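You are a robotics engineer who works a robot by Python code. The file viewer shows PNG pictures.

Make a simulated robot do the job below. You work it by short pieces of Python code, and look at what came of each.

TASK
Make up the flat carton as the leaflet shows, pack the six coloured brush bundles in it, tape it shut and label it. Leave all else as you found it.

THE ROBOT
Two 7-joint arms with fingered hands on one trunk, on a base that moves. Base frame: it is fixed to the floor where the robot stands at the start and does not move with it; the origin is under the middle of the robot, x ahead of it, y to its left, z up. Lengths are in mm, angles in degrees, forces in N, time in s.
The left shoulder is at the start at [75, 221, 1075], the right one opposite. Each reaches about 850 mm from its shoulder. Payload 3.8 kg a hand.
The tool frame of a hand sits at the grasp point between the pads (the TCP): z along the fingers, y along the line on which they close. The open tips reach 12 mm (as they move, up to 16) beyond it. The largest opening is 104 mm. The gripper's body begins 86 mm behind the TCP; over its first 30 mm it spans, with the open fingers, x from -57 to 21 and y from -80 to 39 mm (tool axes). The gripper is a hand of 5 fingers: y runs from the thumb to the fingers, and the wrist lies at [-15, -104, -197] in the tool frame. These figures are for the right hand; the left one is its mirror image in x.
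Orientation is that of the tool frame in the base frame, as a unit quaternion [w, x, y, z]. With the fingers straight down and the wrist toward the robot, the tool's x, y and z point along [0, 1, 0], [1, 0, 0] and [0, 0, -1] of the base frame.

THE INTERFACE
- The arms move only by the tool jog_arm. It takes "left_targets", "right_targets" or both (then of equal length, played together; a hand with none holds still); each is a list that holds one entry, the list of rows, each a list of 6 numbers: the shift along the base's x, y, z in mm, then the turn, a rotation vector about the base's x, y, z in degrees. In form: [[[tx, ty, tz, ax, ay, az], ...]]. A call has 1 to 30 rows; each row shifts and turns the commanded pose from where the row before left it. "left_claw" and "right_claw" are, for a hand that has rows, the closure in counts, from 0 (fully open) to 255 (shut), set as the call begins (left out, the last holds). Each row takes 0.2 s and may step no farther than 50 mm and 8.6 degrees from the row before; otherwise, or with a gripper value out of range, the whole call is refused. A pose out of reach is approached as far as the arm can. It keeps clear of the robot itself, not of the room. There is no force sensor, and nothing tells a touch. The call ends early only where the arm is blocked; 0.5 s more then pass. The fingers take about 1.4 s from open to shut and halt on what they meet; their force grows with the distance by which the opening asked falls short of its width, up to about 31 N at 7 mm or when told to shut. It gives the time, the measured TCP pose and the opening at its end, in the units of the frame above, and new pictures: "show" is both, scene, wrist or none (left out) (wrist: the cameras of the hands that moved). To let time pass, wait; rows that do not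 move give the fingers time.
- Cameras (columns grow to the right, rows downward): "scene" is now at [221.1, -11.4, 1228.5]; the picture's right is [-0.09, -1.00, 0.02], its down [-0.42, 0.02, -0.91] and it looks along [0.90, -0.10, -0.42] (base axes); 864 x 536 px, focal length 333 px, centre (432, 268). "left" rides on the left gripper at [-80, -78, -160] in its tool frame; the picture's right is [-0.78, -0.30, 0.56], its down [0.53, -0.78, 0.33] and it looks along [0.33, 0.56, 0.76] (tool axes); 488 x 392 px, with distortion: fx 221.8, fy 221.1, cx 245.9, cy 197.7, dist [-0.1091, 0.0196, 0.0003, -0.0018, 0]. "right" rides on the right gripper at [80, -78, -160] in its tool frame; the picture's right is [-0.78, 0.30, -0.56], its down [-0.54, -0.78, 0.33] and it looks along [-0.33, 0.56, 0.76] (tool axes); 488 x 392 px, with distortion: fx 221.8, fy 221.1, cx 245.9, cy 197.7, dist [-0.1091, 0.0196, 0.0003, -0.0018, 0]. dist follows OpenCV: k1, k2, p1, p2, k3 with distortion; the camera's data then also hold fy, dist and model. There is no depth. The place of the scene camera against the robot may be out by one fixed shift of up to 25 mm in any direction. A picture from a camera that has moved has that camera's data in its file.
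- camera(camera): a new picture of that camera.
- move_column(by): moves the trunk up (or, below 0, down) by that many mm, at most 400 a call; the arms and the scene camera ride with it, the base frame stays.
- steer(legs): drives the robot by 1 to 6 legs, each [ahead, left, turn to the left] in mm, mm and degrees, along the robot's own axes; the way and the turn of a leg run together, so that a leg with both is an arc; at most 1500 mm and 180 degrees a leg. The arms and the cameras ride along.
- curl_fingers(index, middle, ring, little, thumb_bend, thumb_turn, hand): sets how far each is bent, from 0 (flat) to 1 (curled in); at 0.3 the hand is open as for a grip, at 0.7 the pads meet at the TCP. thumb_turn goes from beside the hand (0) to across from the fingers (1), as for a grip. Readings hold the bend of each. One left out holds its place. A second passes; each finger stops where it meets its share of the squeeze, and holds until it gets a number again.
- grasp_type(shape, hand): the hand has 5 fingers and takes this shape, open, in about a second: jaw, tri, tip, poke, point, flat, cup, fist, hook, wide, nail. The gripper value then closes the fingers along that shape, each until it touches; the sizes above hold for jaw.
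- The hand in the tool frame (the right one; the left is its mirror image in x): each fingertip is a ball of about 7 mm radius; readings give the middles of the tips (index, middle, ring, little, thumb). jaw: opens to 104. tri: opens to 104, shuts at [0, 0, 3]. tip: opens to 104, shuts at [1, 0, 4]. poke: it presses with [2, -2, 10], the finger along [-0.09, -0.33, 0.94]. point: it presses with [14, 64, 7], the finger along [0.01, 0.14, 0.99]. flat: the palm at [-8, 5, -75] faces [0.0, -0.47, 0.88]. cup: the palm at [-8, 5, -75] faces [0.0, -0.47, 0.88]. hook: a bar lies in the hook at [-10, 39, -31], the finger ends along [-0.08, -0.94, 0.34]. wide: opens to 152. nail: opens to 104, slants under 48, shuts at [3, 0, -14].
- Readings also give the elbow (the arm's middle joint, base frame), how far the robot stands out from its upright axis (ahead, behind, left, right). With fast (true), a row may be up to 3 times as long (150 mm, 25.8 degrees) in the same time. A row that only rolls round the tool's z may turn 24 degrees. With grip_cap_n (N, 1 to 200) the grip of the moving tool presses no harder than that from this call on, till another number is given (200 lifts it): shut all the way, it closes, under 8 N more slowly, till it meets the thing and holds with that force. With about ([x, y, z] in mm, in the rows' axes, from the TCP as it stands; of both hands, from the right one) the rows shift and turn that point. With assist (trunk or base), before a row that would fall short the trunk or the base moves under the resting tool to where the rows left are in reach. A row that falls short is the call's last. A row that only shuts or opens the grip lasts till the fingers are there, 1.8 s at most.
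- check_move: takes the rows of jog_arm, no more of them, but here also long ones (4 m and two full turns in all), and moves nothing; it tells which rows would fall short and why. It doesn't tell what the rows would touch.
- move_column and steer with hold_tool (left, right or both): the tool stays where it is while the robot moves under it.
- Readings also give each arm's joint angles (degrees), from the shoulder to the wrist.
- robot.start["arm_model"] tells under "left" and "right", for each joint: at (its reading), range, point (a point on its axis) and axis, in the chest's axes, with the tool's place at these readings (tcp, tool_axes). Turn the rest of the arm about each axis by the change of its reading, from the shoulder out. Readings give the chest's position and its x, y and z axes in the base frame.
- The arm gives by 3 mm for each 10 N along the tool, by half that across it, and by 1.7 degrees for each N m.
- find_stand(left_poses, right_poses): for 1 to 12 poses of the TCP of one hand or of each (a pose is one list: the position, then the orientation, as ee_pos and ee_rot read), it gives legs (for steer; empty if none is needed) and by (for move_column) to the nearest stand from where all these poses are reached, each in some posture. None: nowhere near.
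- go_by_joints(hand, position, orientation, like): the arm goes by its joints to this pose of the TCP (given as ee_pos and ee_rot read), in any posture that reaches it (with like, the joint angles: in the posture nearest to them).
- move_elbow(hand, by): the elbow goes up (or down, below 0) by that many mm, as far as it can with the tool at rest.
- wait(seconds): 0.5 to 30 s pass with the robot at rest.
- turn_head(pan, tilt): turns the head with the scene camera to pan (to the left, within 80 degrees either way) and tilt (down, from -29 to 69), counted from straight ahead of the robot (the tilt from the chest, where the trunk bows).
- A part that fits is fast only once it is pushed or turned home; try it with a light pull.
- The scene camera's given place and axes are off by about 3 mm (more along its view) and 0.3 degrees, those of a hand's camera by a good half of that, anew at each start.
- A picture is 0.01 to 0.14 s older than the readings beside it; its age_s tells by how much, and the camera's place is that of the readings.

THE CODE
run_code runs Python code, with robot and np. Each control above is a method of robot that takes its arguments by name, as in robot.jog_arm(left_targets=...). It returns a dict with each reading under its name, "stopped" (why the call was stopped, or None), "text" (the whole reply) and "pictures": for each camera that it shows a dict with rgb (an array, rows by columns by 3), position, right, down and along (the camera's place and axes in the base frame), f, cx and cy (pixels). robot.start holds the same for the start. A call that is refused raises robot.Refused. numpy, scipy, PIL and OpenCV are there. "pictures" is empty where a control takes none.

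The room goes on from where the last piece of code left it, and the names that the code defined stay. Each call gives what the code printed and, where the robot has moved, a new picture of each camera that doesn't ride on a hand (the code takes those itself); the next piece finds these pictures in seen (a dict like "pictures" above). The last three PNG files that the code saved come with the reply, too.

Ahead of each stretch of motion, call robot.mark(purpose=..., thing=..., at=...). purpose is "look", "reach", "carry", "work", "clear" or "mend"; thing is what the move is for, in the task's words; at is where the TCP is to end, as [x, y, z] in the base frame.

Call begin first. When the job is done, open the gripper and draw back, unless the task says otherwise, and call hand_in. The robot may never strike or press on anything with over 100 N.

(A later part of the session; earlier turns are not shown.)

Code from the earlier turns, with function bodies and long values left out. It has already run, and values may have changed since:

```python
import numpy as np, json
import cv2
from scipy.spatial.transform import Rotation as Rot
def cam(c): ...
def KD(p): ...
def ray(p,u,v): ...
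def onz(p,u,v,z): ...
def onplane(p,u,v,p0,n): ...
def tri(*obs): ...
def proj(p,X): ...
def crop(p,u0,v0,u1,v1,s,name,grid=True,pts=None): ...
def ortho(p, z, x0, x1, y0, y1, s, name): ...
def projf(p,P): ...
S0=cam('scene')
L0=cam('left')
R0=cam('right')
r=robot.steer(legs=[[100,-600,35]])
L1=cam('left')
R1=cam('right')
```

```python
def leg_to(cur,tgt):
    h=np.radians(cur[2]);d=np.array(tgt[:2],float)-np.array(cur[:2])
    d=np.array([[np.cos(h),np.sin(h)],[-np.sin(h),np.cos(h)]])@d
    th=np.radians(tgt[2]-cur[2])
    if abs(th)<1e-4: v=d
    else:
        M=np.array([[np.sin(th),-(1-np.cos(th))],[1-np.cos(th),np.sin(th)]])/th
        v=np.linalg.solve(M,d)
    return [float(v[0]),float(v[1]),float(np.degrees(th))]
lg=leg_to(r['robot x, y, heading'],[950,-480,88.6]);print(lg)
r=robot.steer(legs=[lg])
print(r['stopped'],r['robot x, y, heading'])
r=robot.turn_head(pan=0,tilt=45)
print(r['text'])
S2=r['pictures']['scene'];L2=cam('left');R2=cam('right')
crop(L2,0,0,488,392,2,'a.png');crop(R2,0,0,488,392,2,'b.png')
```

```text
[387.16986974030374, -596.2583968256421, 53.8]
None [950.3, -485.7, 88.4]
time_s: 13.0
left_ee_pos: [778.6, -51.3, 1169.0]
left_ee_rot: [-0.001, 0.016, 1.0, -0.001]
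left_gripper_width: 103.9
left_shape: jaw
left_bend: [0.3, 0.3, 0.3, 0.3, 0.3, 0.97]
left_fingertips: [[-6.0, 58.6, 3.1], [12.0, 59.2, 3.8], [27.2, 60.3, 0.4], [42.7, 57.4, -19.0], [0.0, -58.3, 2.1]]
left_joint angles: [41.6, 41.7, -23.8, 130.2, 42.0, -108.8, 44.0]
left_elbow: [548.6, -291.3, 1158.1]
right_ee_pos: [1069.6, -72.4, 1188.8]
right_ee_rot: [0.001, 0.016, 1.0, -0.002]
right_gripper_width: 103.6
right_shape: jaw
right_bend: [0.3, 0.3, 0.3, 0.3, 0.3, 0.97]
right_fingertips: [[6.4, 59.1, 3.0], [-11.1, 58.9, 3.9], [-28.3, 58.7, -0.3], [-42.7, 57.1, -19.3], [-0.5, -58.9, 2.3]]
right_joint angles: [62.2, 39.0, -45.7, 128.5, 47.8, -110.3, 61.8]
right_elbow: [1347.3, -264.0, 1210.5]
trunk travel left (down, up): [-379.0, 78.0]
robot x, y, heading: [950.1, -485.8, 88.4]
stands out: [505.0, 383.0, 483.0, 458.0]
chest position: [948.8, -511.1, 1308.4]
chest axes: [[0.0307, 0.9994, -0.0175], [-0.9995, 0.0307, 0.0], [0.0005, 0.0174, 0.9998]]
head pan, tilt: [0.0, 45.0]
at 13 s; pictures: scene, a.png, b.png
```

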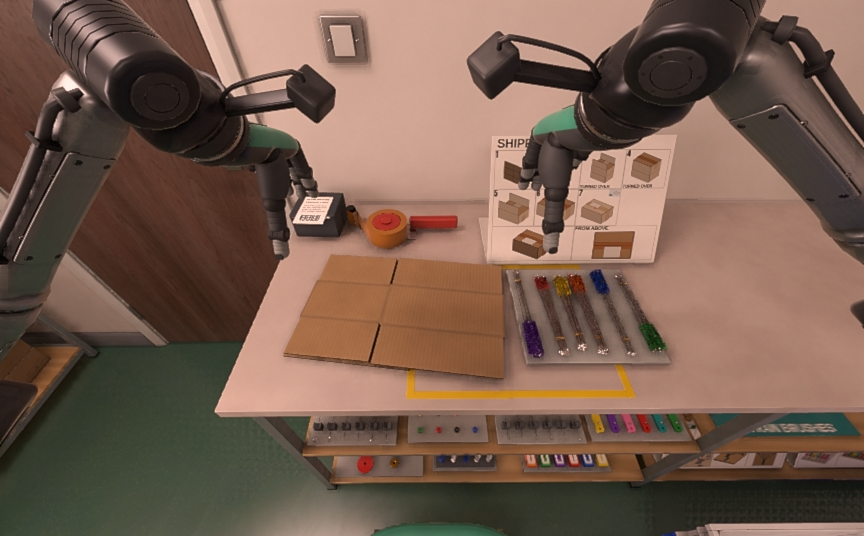

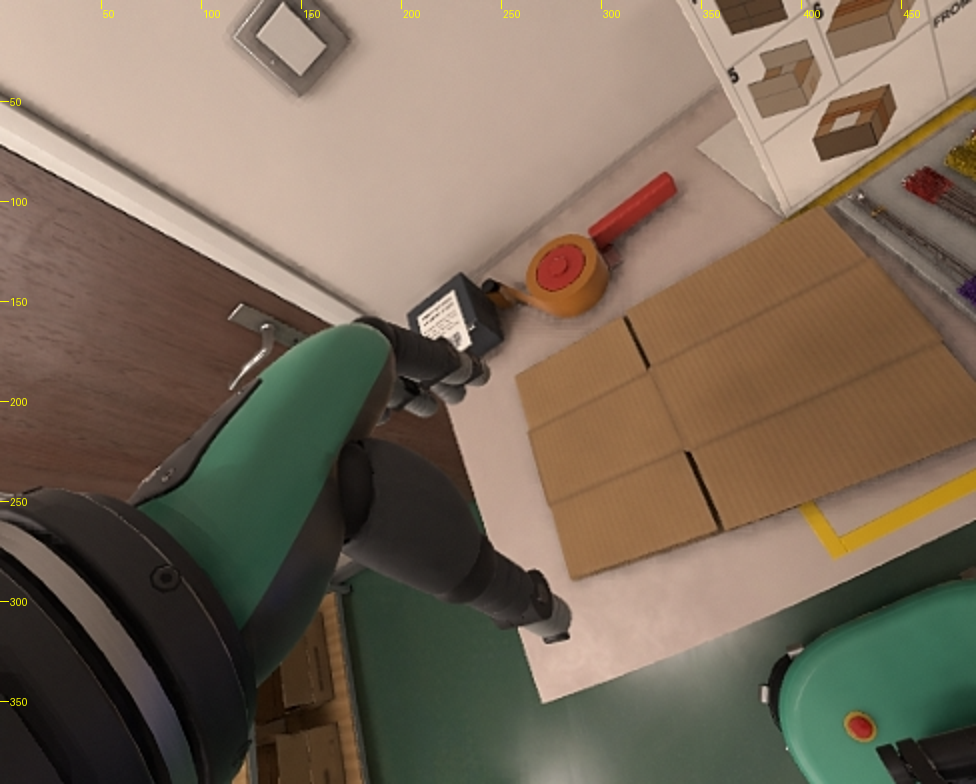

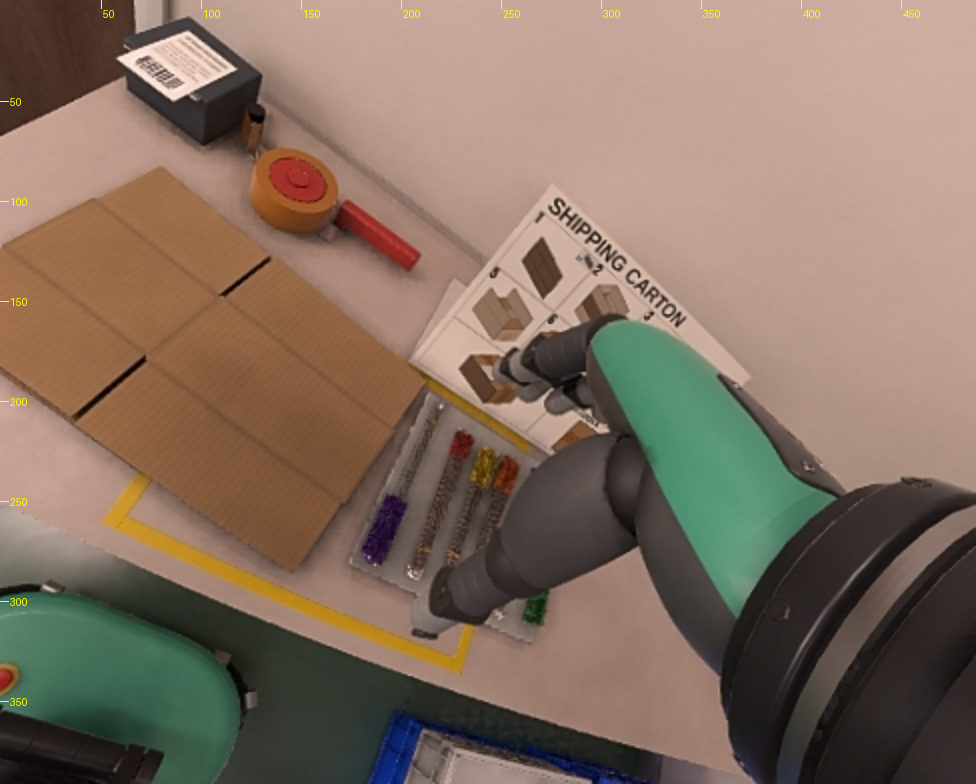

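```python
crop(S2,480,125,690,275,7,'a.png')
crop(S2,280,180,480,260,8,'b.png')
crop(R2,50,0,220,145,8,'c.png')
```

```text
at 13 s; pictures: a.png, b.png, c.png
```

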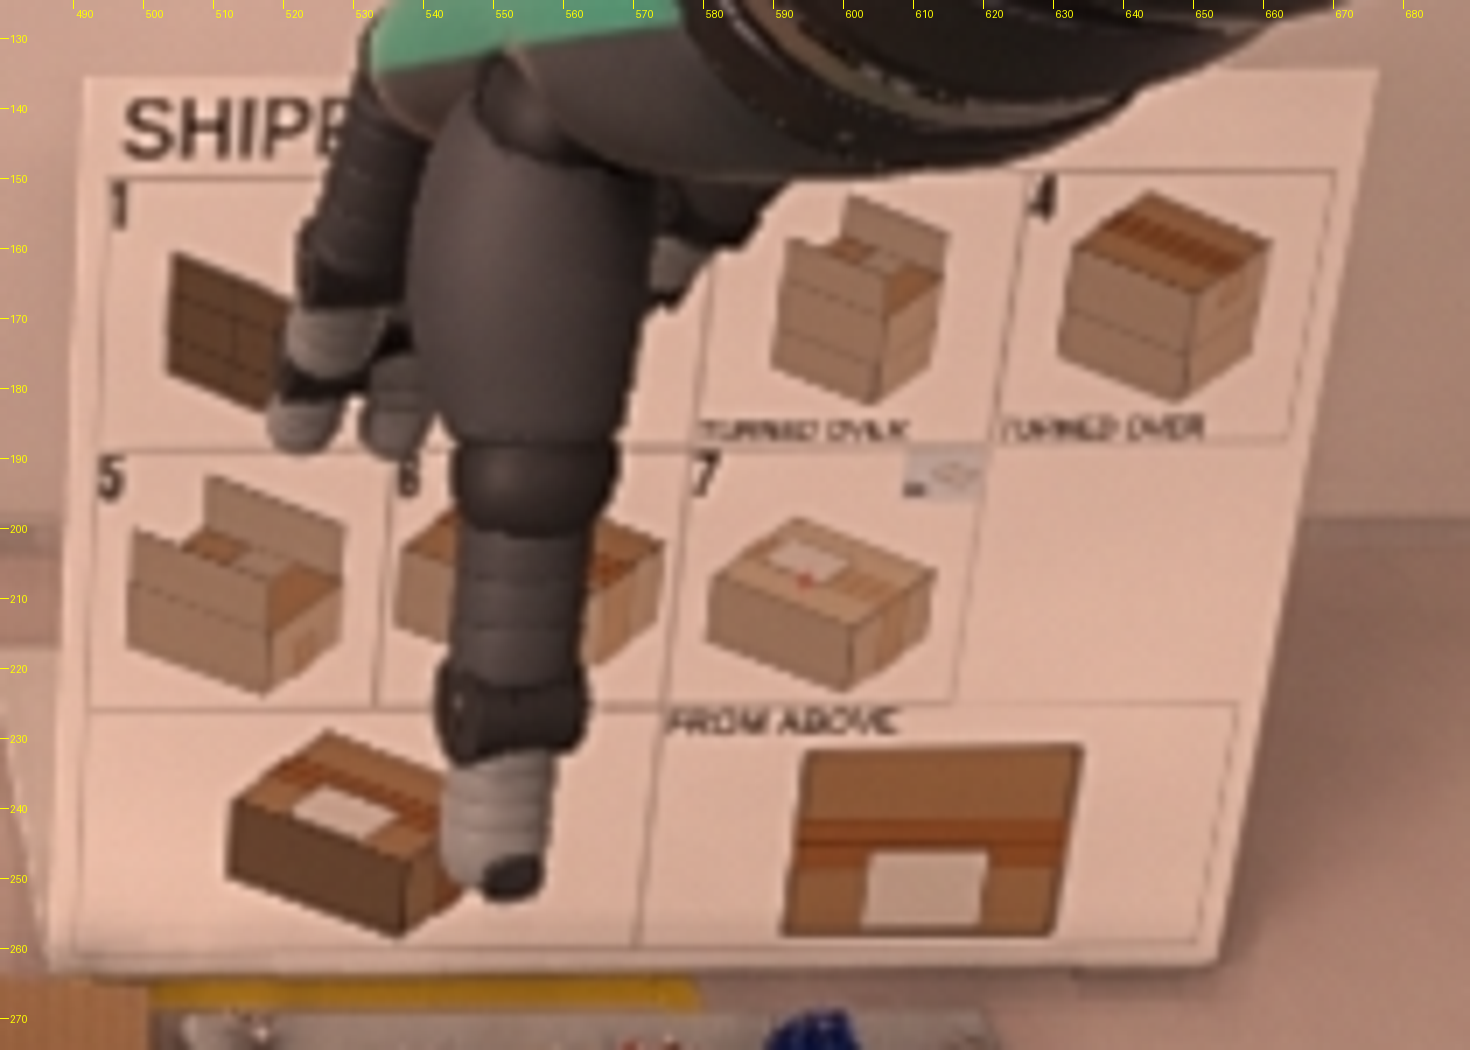

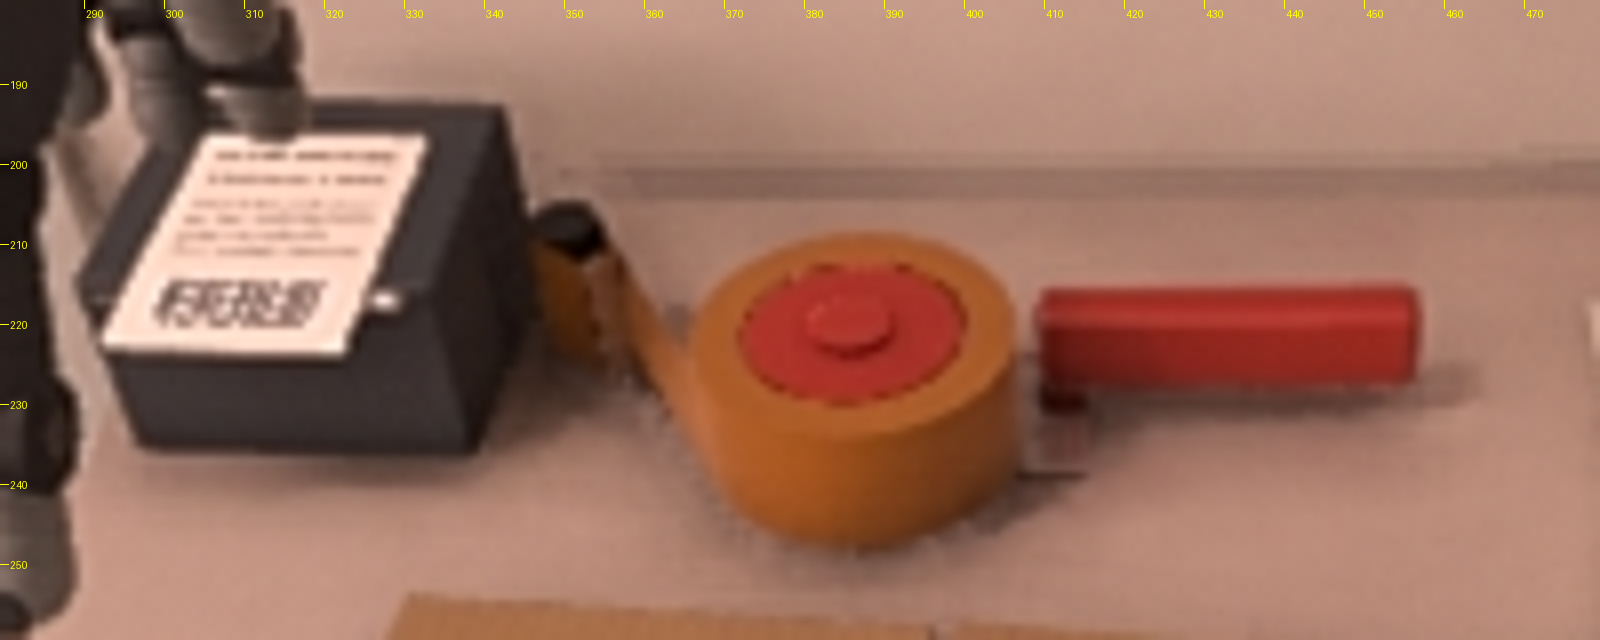

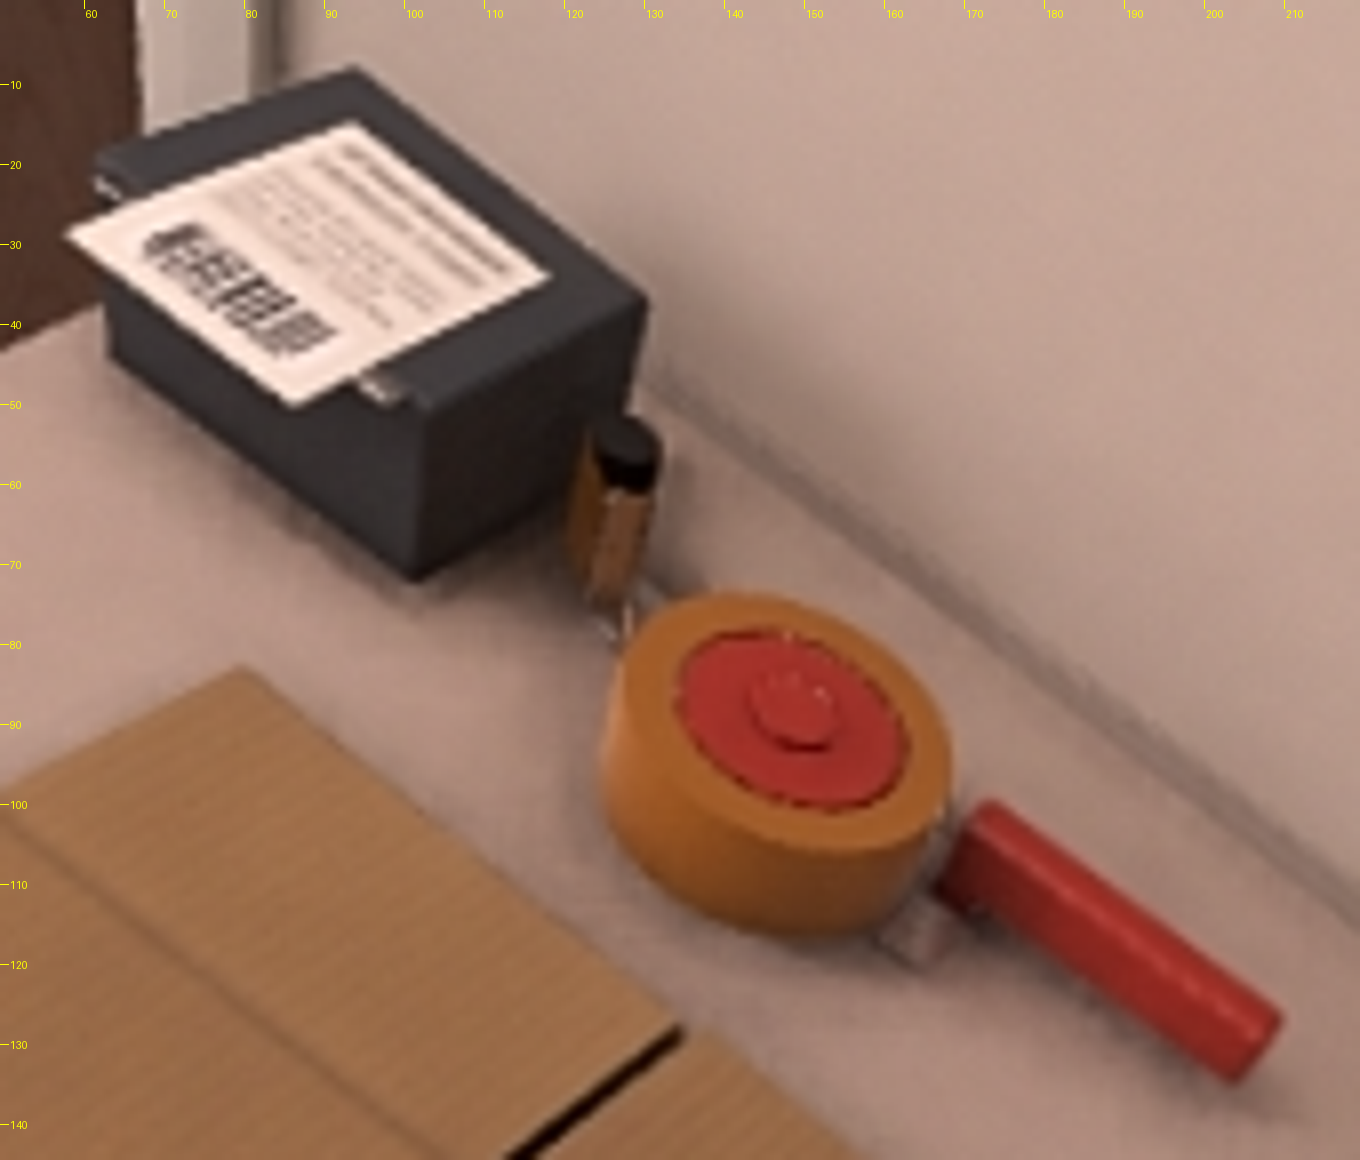

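```python
crop(S2,270,240,530,400,6,'a.png')
crop(L2,245,90,488,360,5,'b.png')
crop(R2,0,70,290,345,5,'c.png')
```

```text
at 13 s; pictures: a.png, b.png, c.png
```

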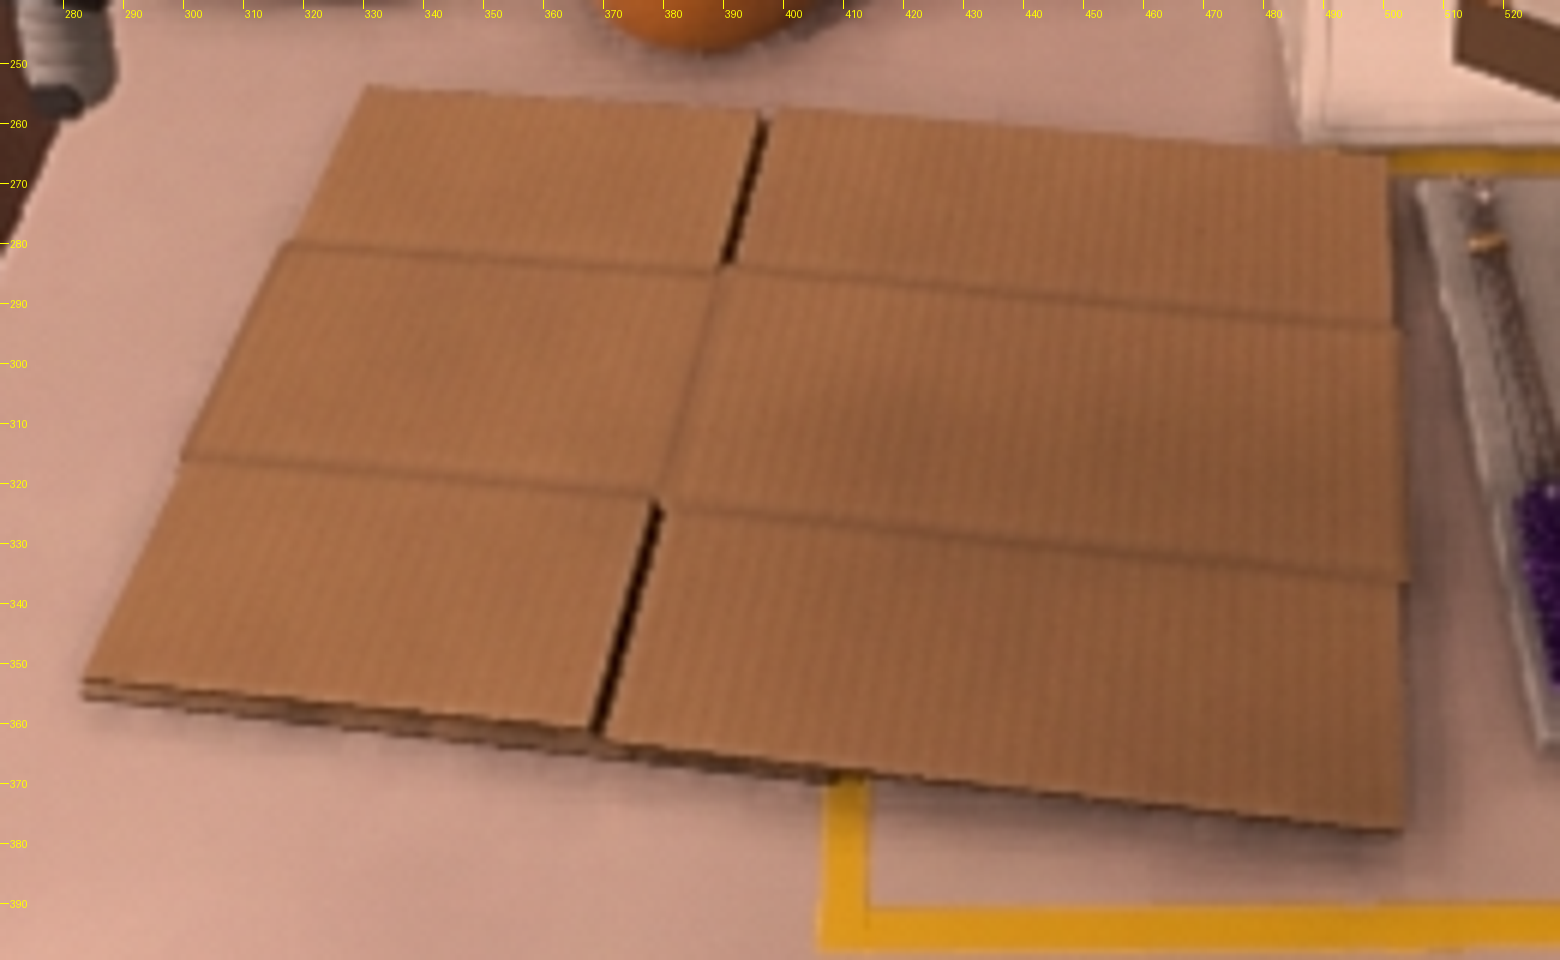

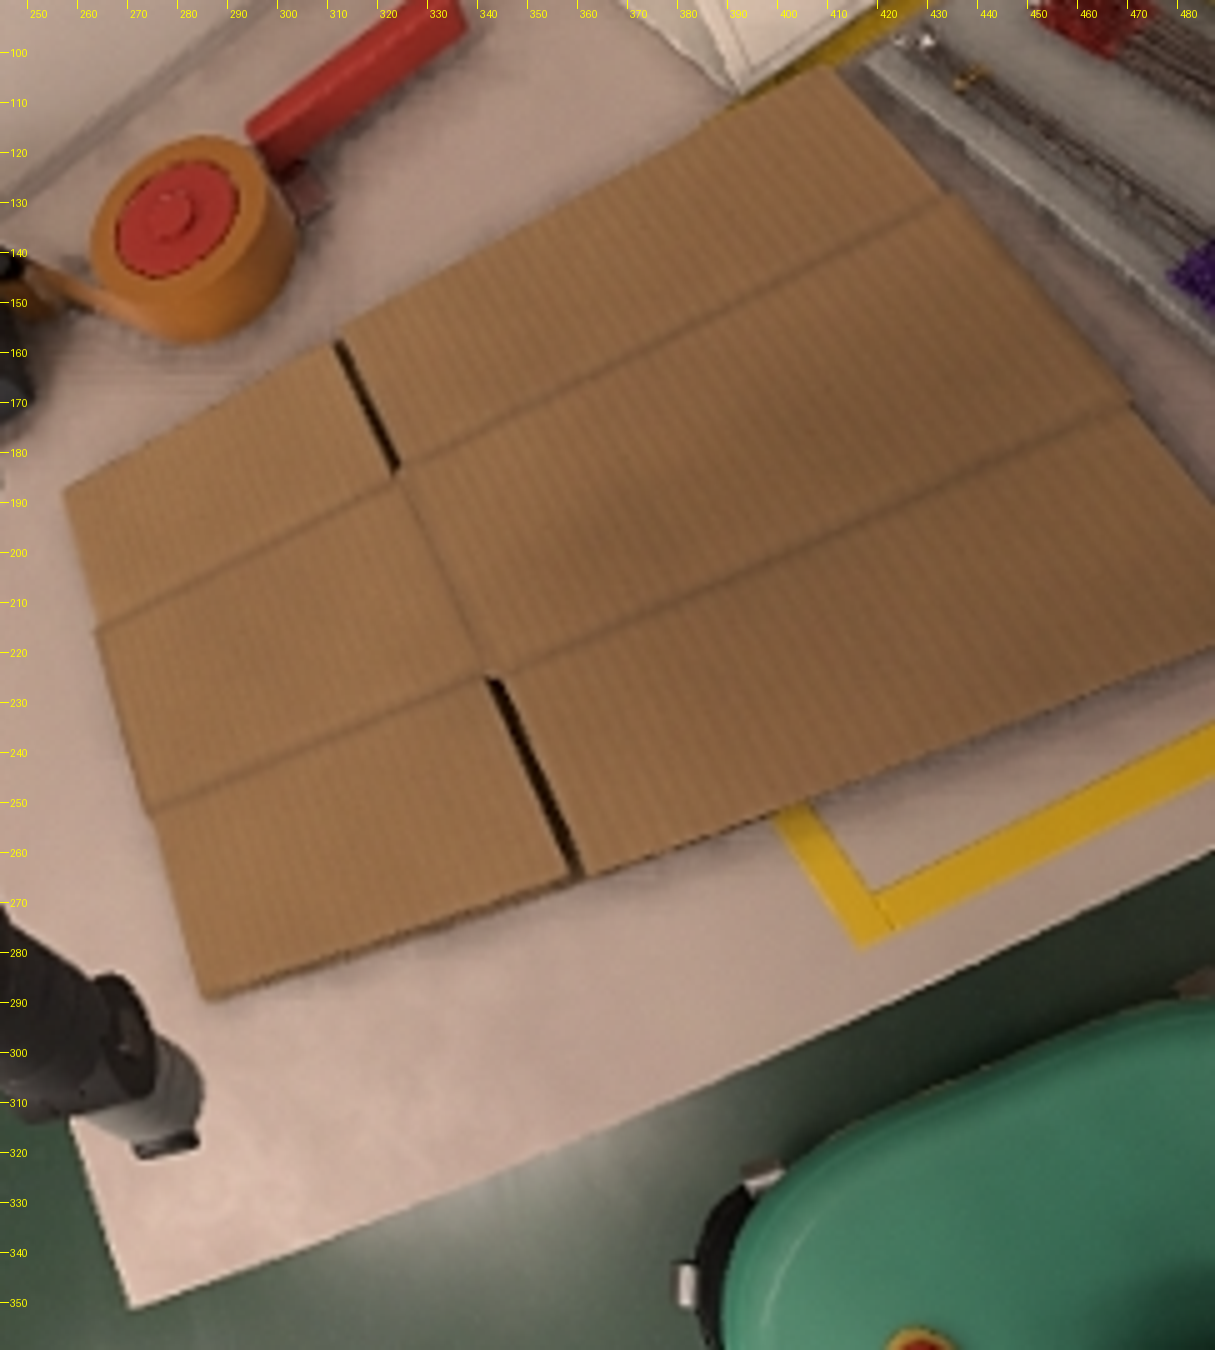

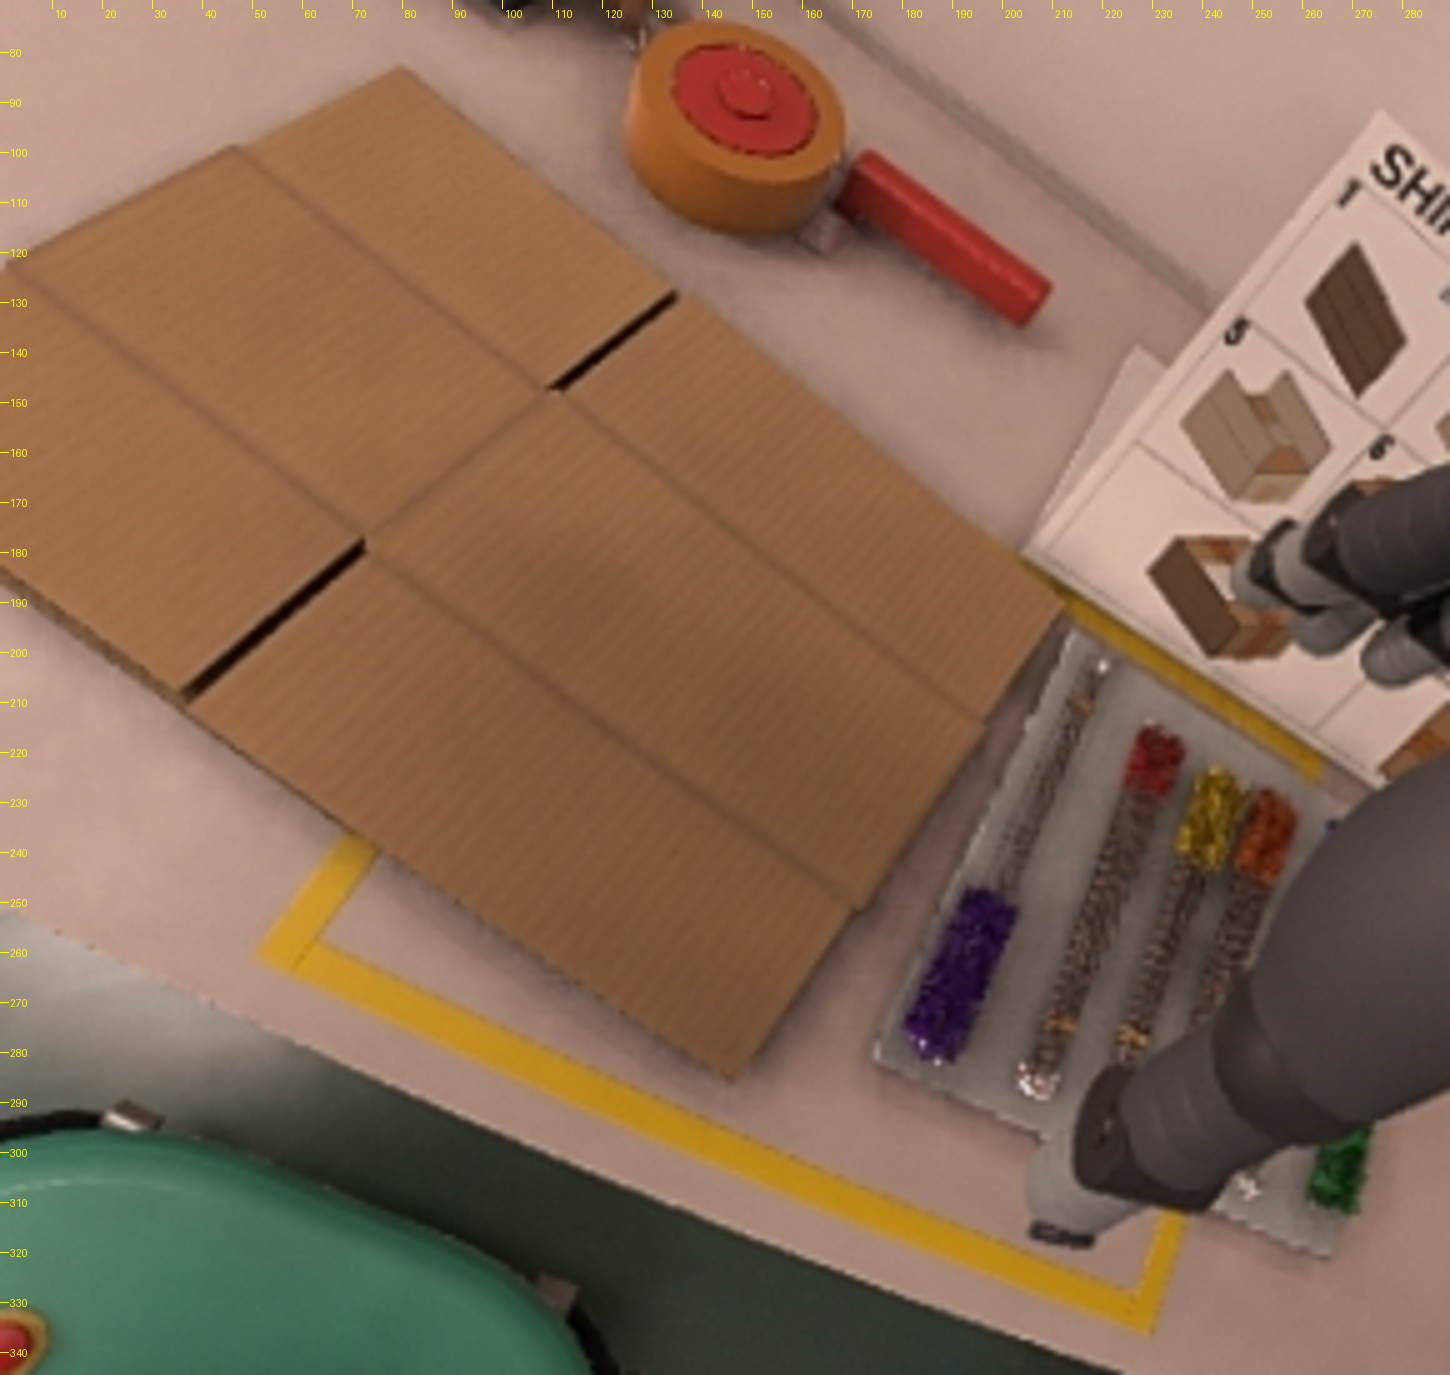

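```python
crop(L0,190,0,488,170,5,'a.png')
crop(R0,70,0,320,210,6,'b.png')
crop(R1,30,25,300,205,6,'c.png')
```

```text
at 13 s; pictures: a.png, b.png, c.png
```

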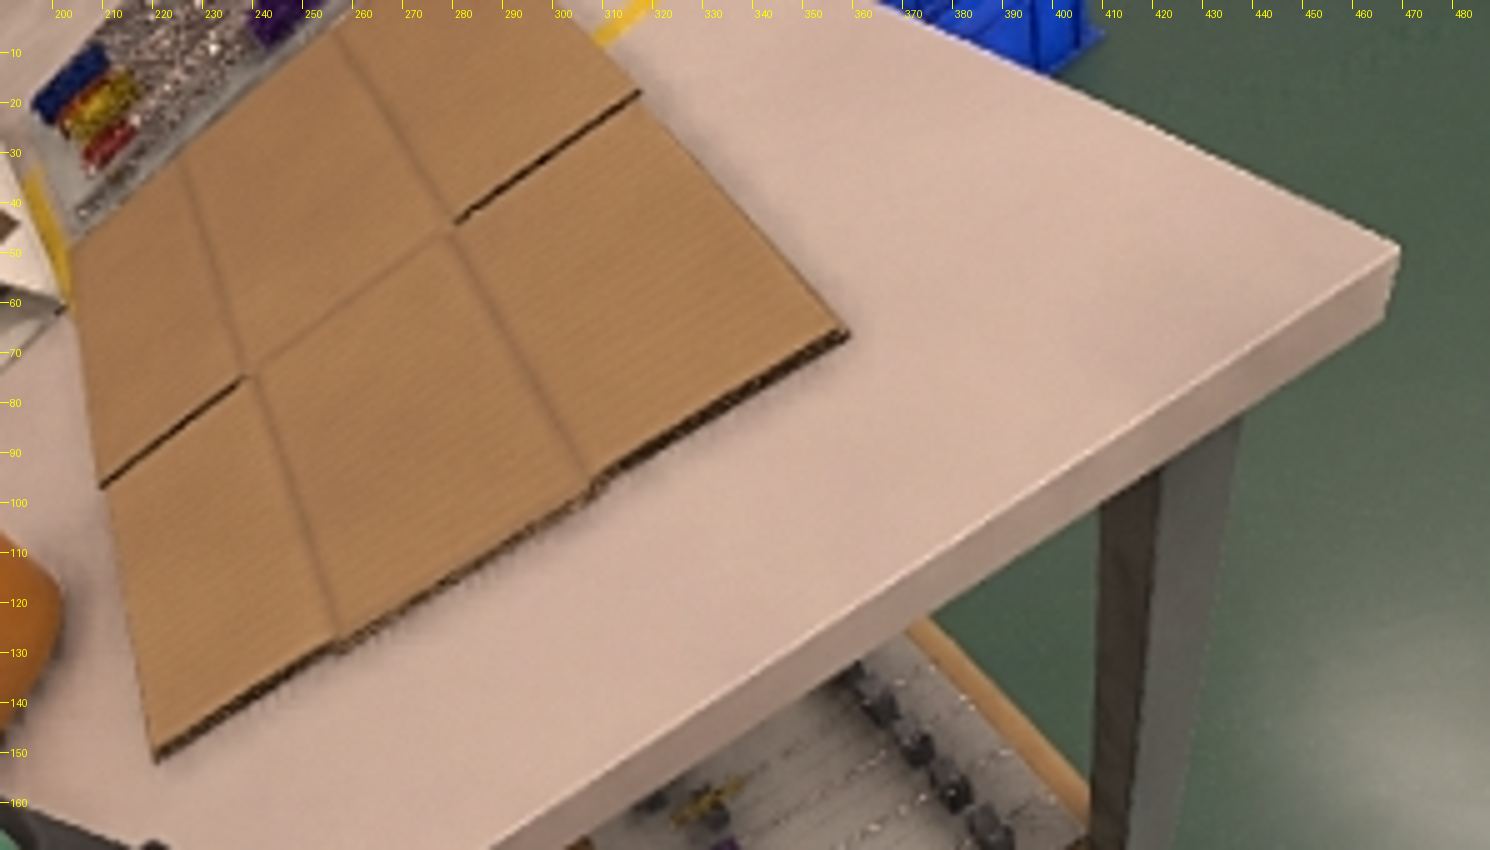

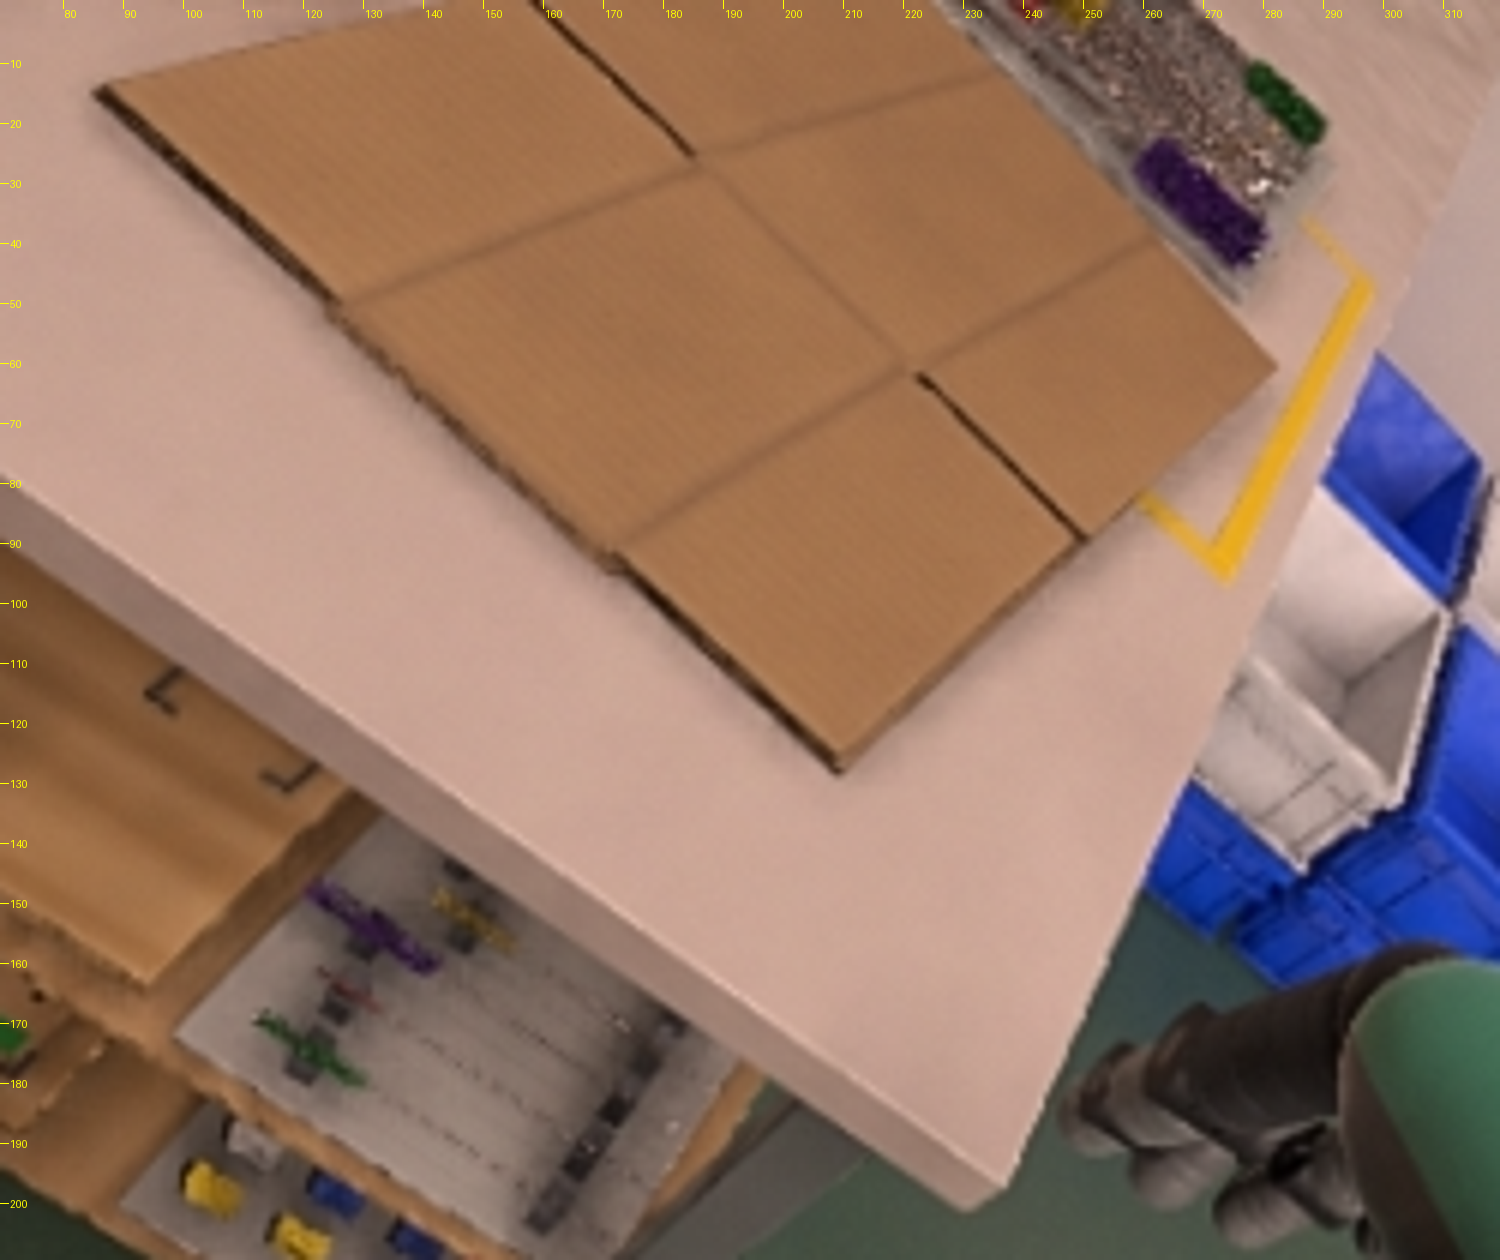

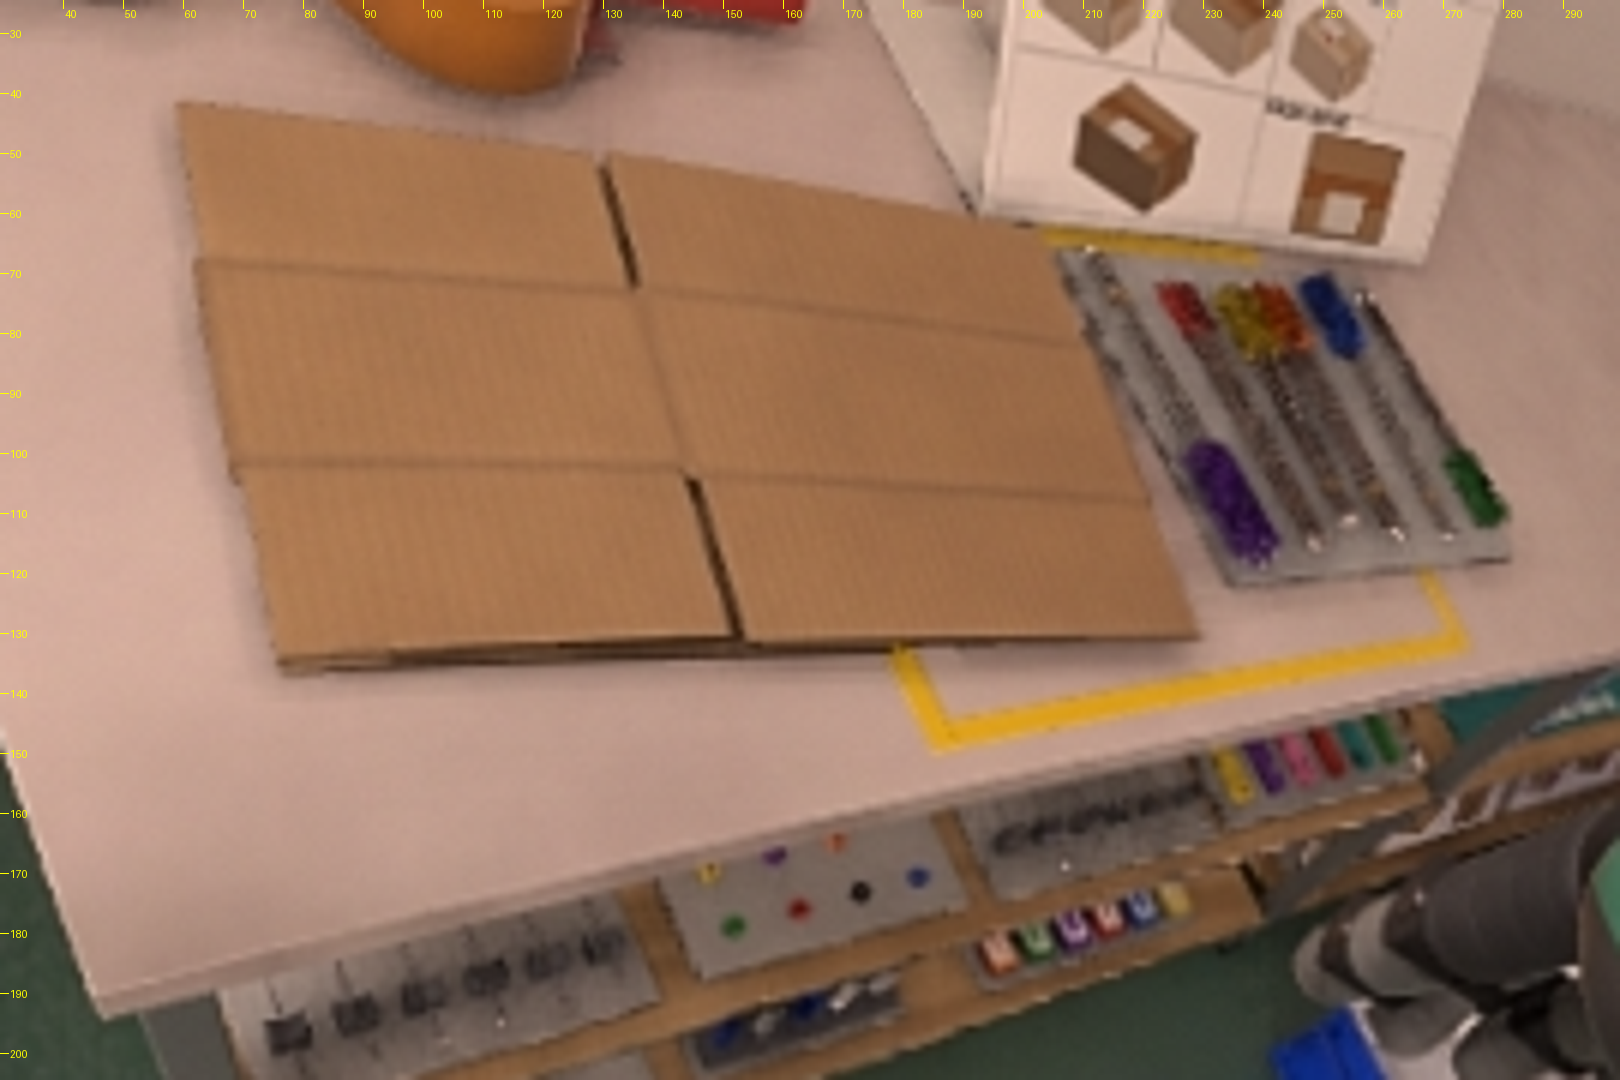

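```python
from scipy.optimize import least_squares
def c2(u0,v0,s,d): return {k:(u0+x/s-.5,v0+y/s-.5) for k,(x,y) in d.items()}
OBS={
'S2':c2(270,240,6,dict(FL=(366,87),fso=(764,108),fsi=(726,264),nsi=(657,503),nso=(597,735),NL=(84,679),NR=(1403,828),FR=(1388,157),Y=(818,948),rfn=(1400,328),rnn=(1410,582),lfn=(284,241),lnn=(181,459))),
'L2':c2(245,90,5,dict(FL=(62,492),fso=(337,338),fsi=(399,472),nsi=(493,678),nso=(579,877),NL=(204,998),FR=(828,64),Y=(860,949),TC=(131,1308),rfn=(950,192),rnn=(1134,402),lfn=(95,632),lnn=(150,815))),
'R2':c2(0,70,5,dict(FL=(403,66),fso=(680,290),fsi=(553,390),nsi=(364,545),nso=(184,700),NR=(732,1083),FR=(1066,603),Y=(255,955),Y2=(1152,1335),rfn=(988,722),rnn=(862,912),lfn=(234,145))),
'L0':c2(190,0,5,dict(FL=(155,750),fso=(101,487),fsi=(246,376),nsi=(453,224),nso=(639,91),NL=(841,326),TC=(1400,247))),
'R0':c2(70,0,6,dict(FL=(103,85),fsi=(695,157),nsi=(918,373),nso=(1084,539),NL=(839,757),NR=(1279,368),TC=(1006,1184),Y=(1230,583),Y2=(1376,286))),
'R1':c2(30,25,6,dict(FL=(177,102),fso=(602,157),fsi=(636,290),nsi=(692,478),nso=(740,637),NL=(278,658),NR=(1200,635),Y=(936,754),Y2=(1470,648),TC=(95,1000),lfn=(195,259))),
'S0':c2(160,200,5,dict(FL=(476,786),fso=(686,509),fsi=(880,519),NL=(1295,831),NR=(1365,306))),
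}
OBS['S0']['TC']=(492,410)
OBS['S2']['TC']=(215,411.5);OBS['S2']['Y2']=(633.5,395.5)
PIC=dict(S0=S0,S2=S2,L0=L0,L2=L2,R0=R0,R1=R1,R2=R2)
def corr(p,t,w):
    q=dict(p);R=np.array([p['right'],p['down'],p['along']]).T
    R2_=R@Rot.from_rotvec(np.radians(w)).as_matrix()
    q['position']=np.array(p['position'])+R@np.array(t);q['right'],q['down'],q['along']=R2_.T
    return q
names=sorted({k for o in OBS.values() for k in o})
X0=np.array([tri(*[(PIC[c],*OBS[c][n]) for c in OBS if n in OBS[c]])[0] for n in names])
HEAD={'S0':0,'S2':88.4}
def unpack(x):
    B={'S':x[0:6],'L':x[6:12],'R':x[12:18]};sh=x[18:21];pp=x[21:21+6*len(PIC)].reshape(-1,6);X=x[21+6*len(PIC):].reshape(-1,3)
    return B,sh,pp,X
def res(x):
    B,sh,pp,X=unpack(x);out=[]
    for i,c in enumerate(PIC):
        q=corr(PIC[c],B[c[0]][:3]+pp[i,:3],B[c[0]][3:]+pp[i,3:])
        if c[0]=='S': q['position']=q['position']+Rot.from_euler('z',HEAD[c],degrees=True).apply(sh)
        for n,uv in OBS[c].items(): out+=list((projf(q,X[[names.index(n)]])[0]-uv)/0.5)
    out+=list(B['S']/[3,3,4,.3,.3,.3])+list(B['L']/[1.7,1.7,2,.17,.17,.17])+list(B['R']/[1.7,1.7,2,.17,.17,.17])+list(sh/15)+list((pp/[.7,.7,.7,.1,.1,.1]).ravel())
    return np.array(out)
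x0=np.concatenate([np.zeros(21+6*len(PIC)),X0.ravel()])
sol=least_squares(res,x0,loss='soft_l1');B,sh,pp,X=unpack(sol.x)
np.set_printoptions(precision=2)
print(B,sh,np.sqrt(np.mean(res(sol.x)**2)));print(pp)
PT=dict(zip(names,X))
for n in names: print(n,PT[n])
for a,b in [('FL','NL'),('FR','NR'),('lfn','rfn'),('lnn','rnn'),('lfn','fsi'),('fsi','rfn'),('lfn','lnn'),('rfn','rnn'),('FL','lfn'),('NL','lnn'),('NR','rnn'),('FR','rfn'),('fsi','nsi')]: print(a,b,round(np.linalg.norm(PT[a]-PT[b]),1))
```

```text
{'S': array([ 0.32, -2.06, -3.04, -0.12,  0.03,  0.07]), 'L': array([ 0.6 , -1.27,  0.15, -0.  ,  0.07, -0.07]), 'R': array([1.49, 0.5 , 0.57, 0.13, 0.01, 0.02])} [-8.62  9.78 -9.25] 0.9127272430256599
[[ 1.83  0.33 -0.32 -0.09  0.77 -0.13]
 [-1.53 -0.47  0.23  0.07 -0.34  0.18]
 [-0.28 -0.13  0.25  0.02 -0.04  0.03]
 [ 0.41 -0.05 -0.23 -0.02  0.08 -0.06]
 [-0.09 -0.05 -0.06 -0.01 -0.03  0.06]
 [-0.01 -0.1   0.04  0.04  0.01 -0.01]
 [ 0.32  0.24  0.1   0.01  0.03 -0.03]]
FL [695.83 242.21 827.75]
FR [1123.52  177.32  835.43]
NL [652.24 -39.48 827.24]
NR [1078.03 -109.49  833.8 ]
TC [ 558.53 -147.65  818.79]
Y [ 897.71 -136.03  822.02]
Y2 [1310.7  -146.46  823.41]
fsi [856.08 128.88 834.34]
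fso [869.18 214.72 834.7 ]
lfn [678.78 153.32 828.44]
lnn [663.43  49.49 826.51]
nsi [838.97  18.94 834.24]
nso [825.89 -68.24 834.31]
rfn [1114.48   93.58  828.59]
rnn [1096.76  -20.64  830.69]
FL NL 285.1
FR NR 290.4
lfn rfn 439.8
lnn rnn 439.0
lfn fsi 179.1
fsi rfn 260.9
lfn lnn 105.0
rfn rnn 115.6
FL lfn 90.5
NL lnn 89.7
NR rnn 90.9
FR rfn 84.5
fsi nsi 111.3
at 13 s; pictures: none, as the robot has not moved
```

```python
from scipy.spatial.transform import Slerp
from scipy.interpolate import CubicSpline, PchipInterpolator
S2b=cam('scene')
print(S2b['position'],S2['position'],S2b['along'],S2['along'],S2b['age_s'],S2['age_s'])
a=cv2.cvtColor(S2['rgb'],cv2.COLOR_RGB2GRAY).astype(np.float32);b=cv2.cvtColor(S2b['rgb'],cv2.COLOR_RGB2GRAY).astype(np.float32)
print(cv2.phaseCorrelate(a[230:420,260:700],b[230:420,260:700]))
AM=robot.start['arm_model']
def q2R(q): return Rot.from_quat([q[1],q[2],q[3],q[0]])
def R2q(R): q=R.as_quat(); return [float(q[3]),float(q[0]),float(q[1]),float(q[2])]
def fk_chest(h,q,full=False):
    m=AM[h];R=np.eye(3);t=np.zeros(3);pts=[];axs=[]
    for i in range(7):
        a=np.array(m['axis'][i]);p=np.array(m['point'][i])
        pts.append(R@p+t);axs.append(R@a)
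        Ri=cv2.Rodrigues(a/np.linalg.norm(a)*np.radians(q[i]-m['at'][i]))[0]
        t=t+R@(p-Ri@p);R=R@Ri
    P=R@np.array(m['tcp'])+t;RR=R@np.array(m['tool_axes']).T
    return (P,RR,np.array(pts),np.array(axs)) if full else (P,RR)
def chest(r): return np.array(r['chest position']),np.array(r['chest axes']).T
def fk(h,q,ch):
    P,R,pts,axs=fk_chest(h,q,True);c,C=ch
    return C@P+c,C@R,pts@C.T+c,axs@C.T
for h in ('left','right'):
    P,R,pts,axs=fk(h,r[h+'_joint angles'],chest(r));print(h,P,r[h+'_ee_pos'],np.degrees((Rot.from_matrix(R)*q2R(r[h+'_ee_rot']).inv()).magnitude()))
    print(pts)
    print((pts-P)@R, axs[6]@R)
print('leaflet TL',tri((S2,491.5,135),(R2,276,91.5),(S0,252,168.5)))
print('leaflet BL',tri((S2,486,263),(R2,204,180),(L2,392,108.5)))
print('leaflet TR',tri((S2,676,134),(R2,375,189),(S0,300,150)))
print('leaflet BR',tri((S2,653,262),(R1,266.5,68.5),(S0,348,219)))
print('hub',tri((S2,385.8,219.5),(R2,148.5,87.5),(L2,278.5,132),(S0,240,292)))
print('roller',tri((S2,350.5,208),(R2,128,55.5),(L2,245.5,142.5)))
```

```text
[ 953.2 -379.2 1425.4] [ 953.2 -379.2 1425.4] [ 0.02  0.69 -0.72] [ 0.02  0.69 -0.72] 0.043 0.043
((-0.013559930301937584, -0.0036309213685683517), 0.9917284650714309)
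left [ 778.24  -51.9  1169.22] [778.6, -51.3, 1169.0] 0.04121135865612857
[[ 797.99 -466.75 1307.91]
 [ 729.03 -464.63 1307.91]
 [ 672.12 -420.28 1258.24]
 [ 548.91 -291.42 1153.99]
 [ 610.85 -228.95 1218.47]
 [ 760.24 -155.38 1366.81]
 [ 761.23 -122.33 1322.74]]
[[ -32.94 -414.34 -137.71]
 [  36.06 -414.46 -137.58]
 [  94.28 -371.86  -87.91]
 [ 221.39 -246.81   16.27]
 [ 161.64 -182.53  -48.49]
 [  15.02 -104.52 -197.29]
 [  15.02  -71.35 -153.3 ]] [-0.  -0.6 -0.8]
right [1069.22  -72.67 1189.21] [1069.6, -72.4, 1188.8] 0.07147681491051733
[[1102.04 -476.09 1307.91]
 [1171.01 -478.21 1307.91]
 [1227.92 -420.25 1275.12]
 [1345.02 -262.99 1210.32]
 [1264.01 -215.64 1265.79]
 [1080.6  -176.97 1386.78]
 [1081.76 -144.03 1342.72]]
[[ -45.97 -402.51 -117.43]
 [-114.97 -402.4  -117.34]
 [-169.94 -342.53  -84.65]
 [-281.82 -181.36  -20.19]
 [-199.39 -136.84  -75.91]
 [ -14.99 -104.48 -197.22]
 [ -15.03  -71.39 -153.27]] [-0.   0.6  0.8]
leaflet TL (array([1100.78,  343.13, 1092.33]), [9.1, 10.3, 2.4])
leaflet BL (array([1092.62,  193.95,  835.23]), [14.0, 6.8, 7.7])
leaflet TR (array([1515.55,  333.91, 1091.73]), [7.9, 12.0, 4.9])
leaflet BR (array([1518.98,  190.31,  832.58]), [6.4, 12.9, 6.9])
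hub (array([843.08, 308.69, 890.19]), [13.1, 7.4, 7.2, 2.9])
roller (array([756.11, 334.26, 911.59]), [9.2, 2.0, 8.9])
at 13 s; pictures: none, as the robot has not moved
```

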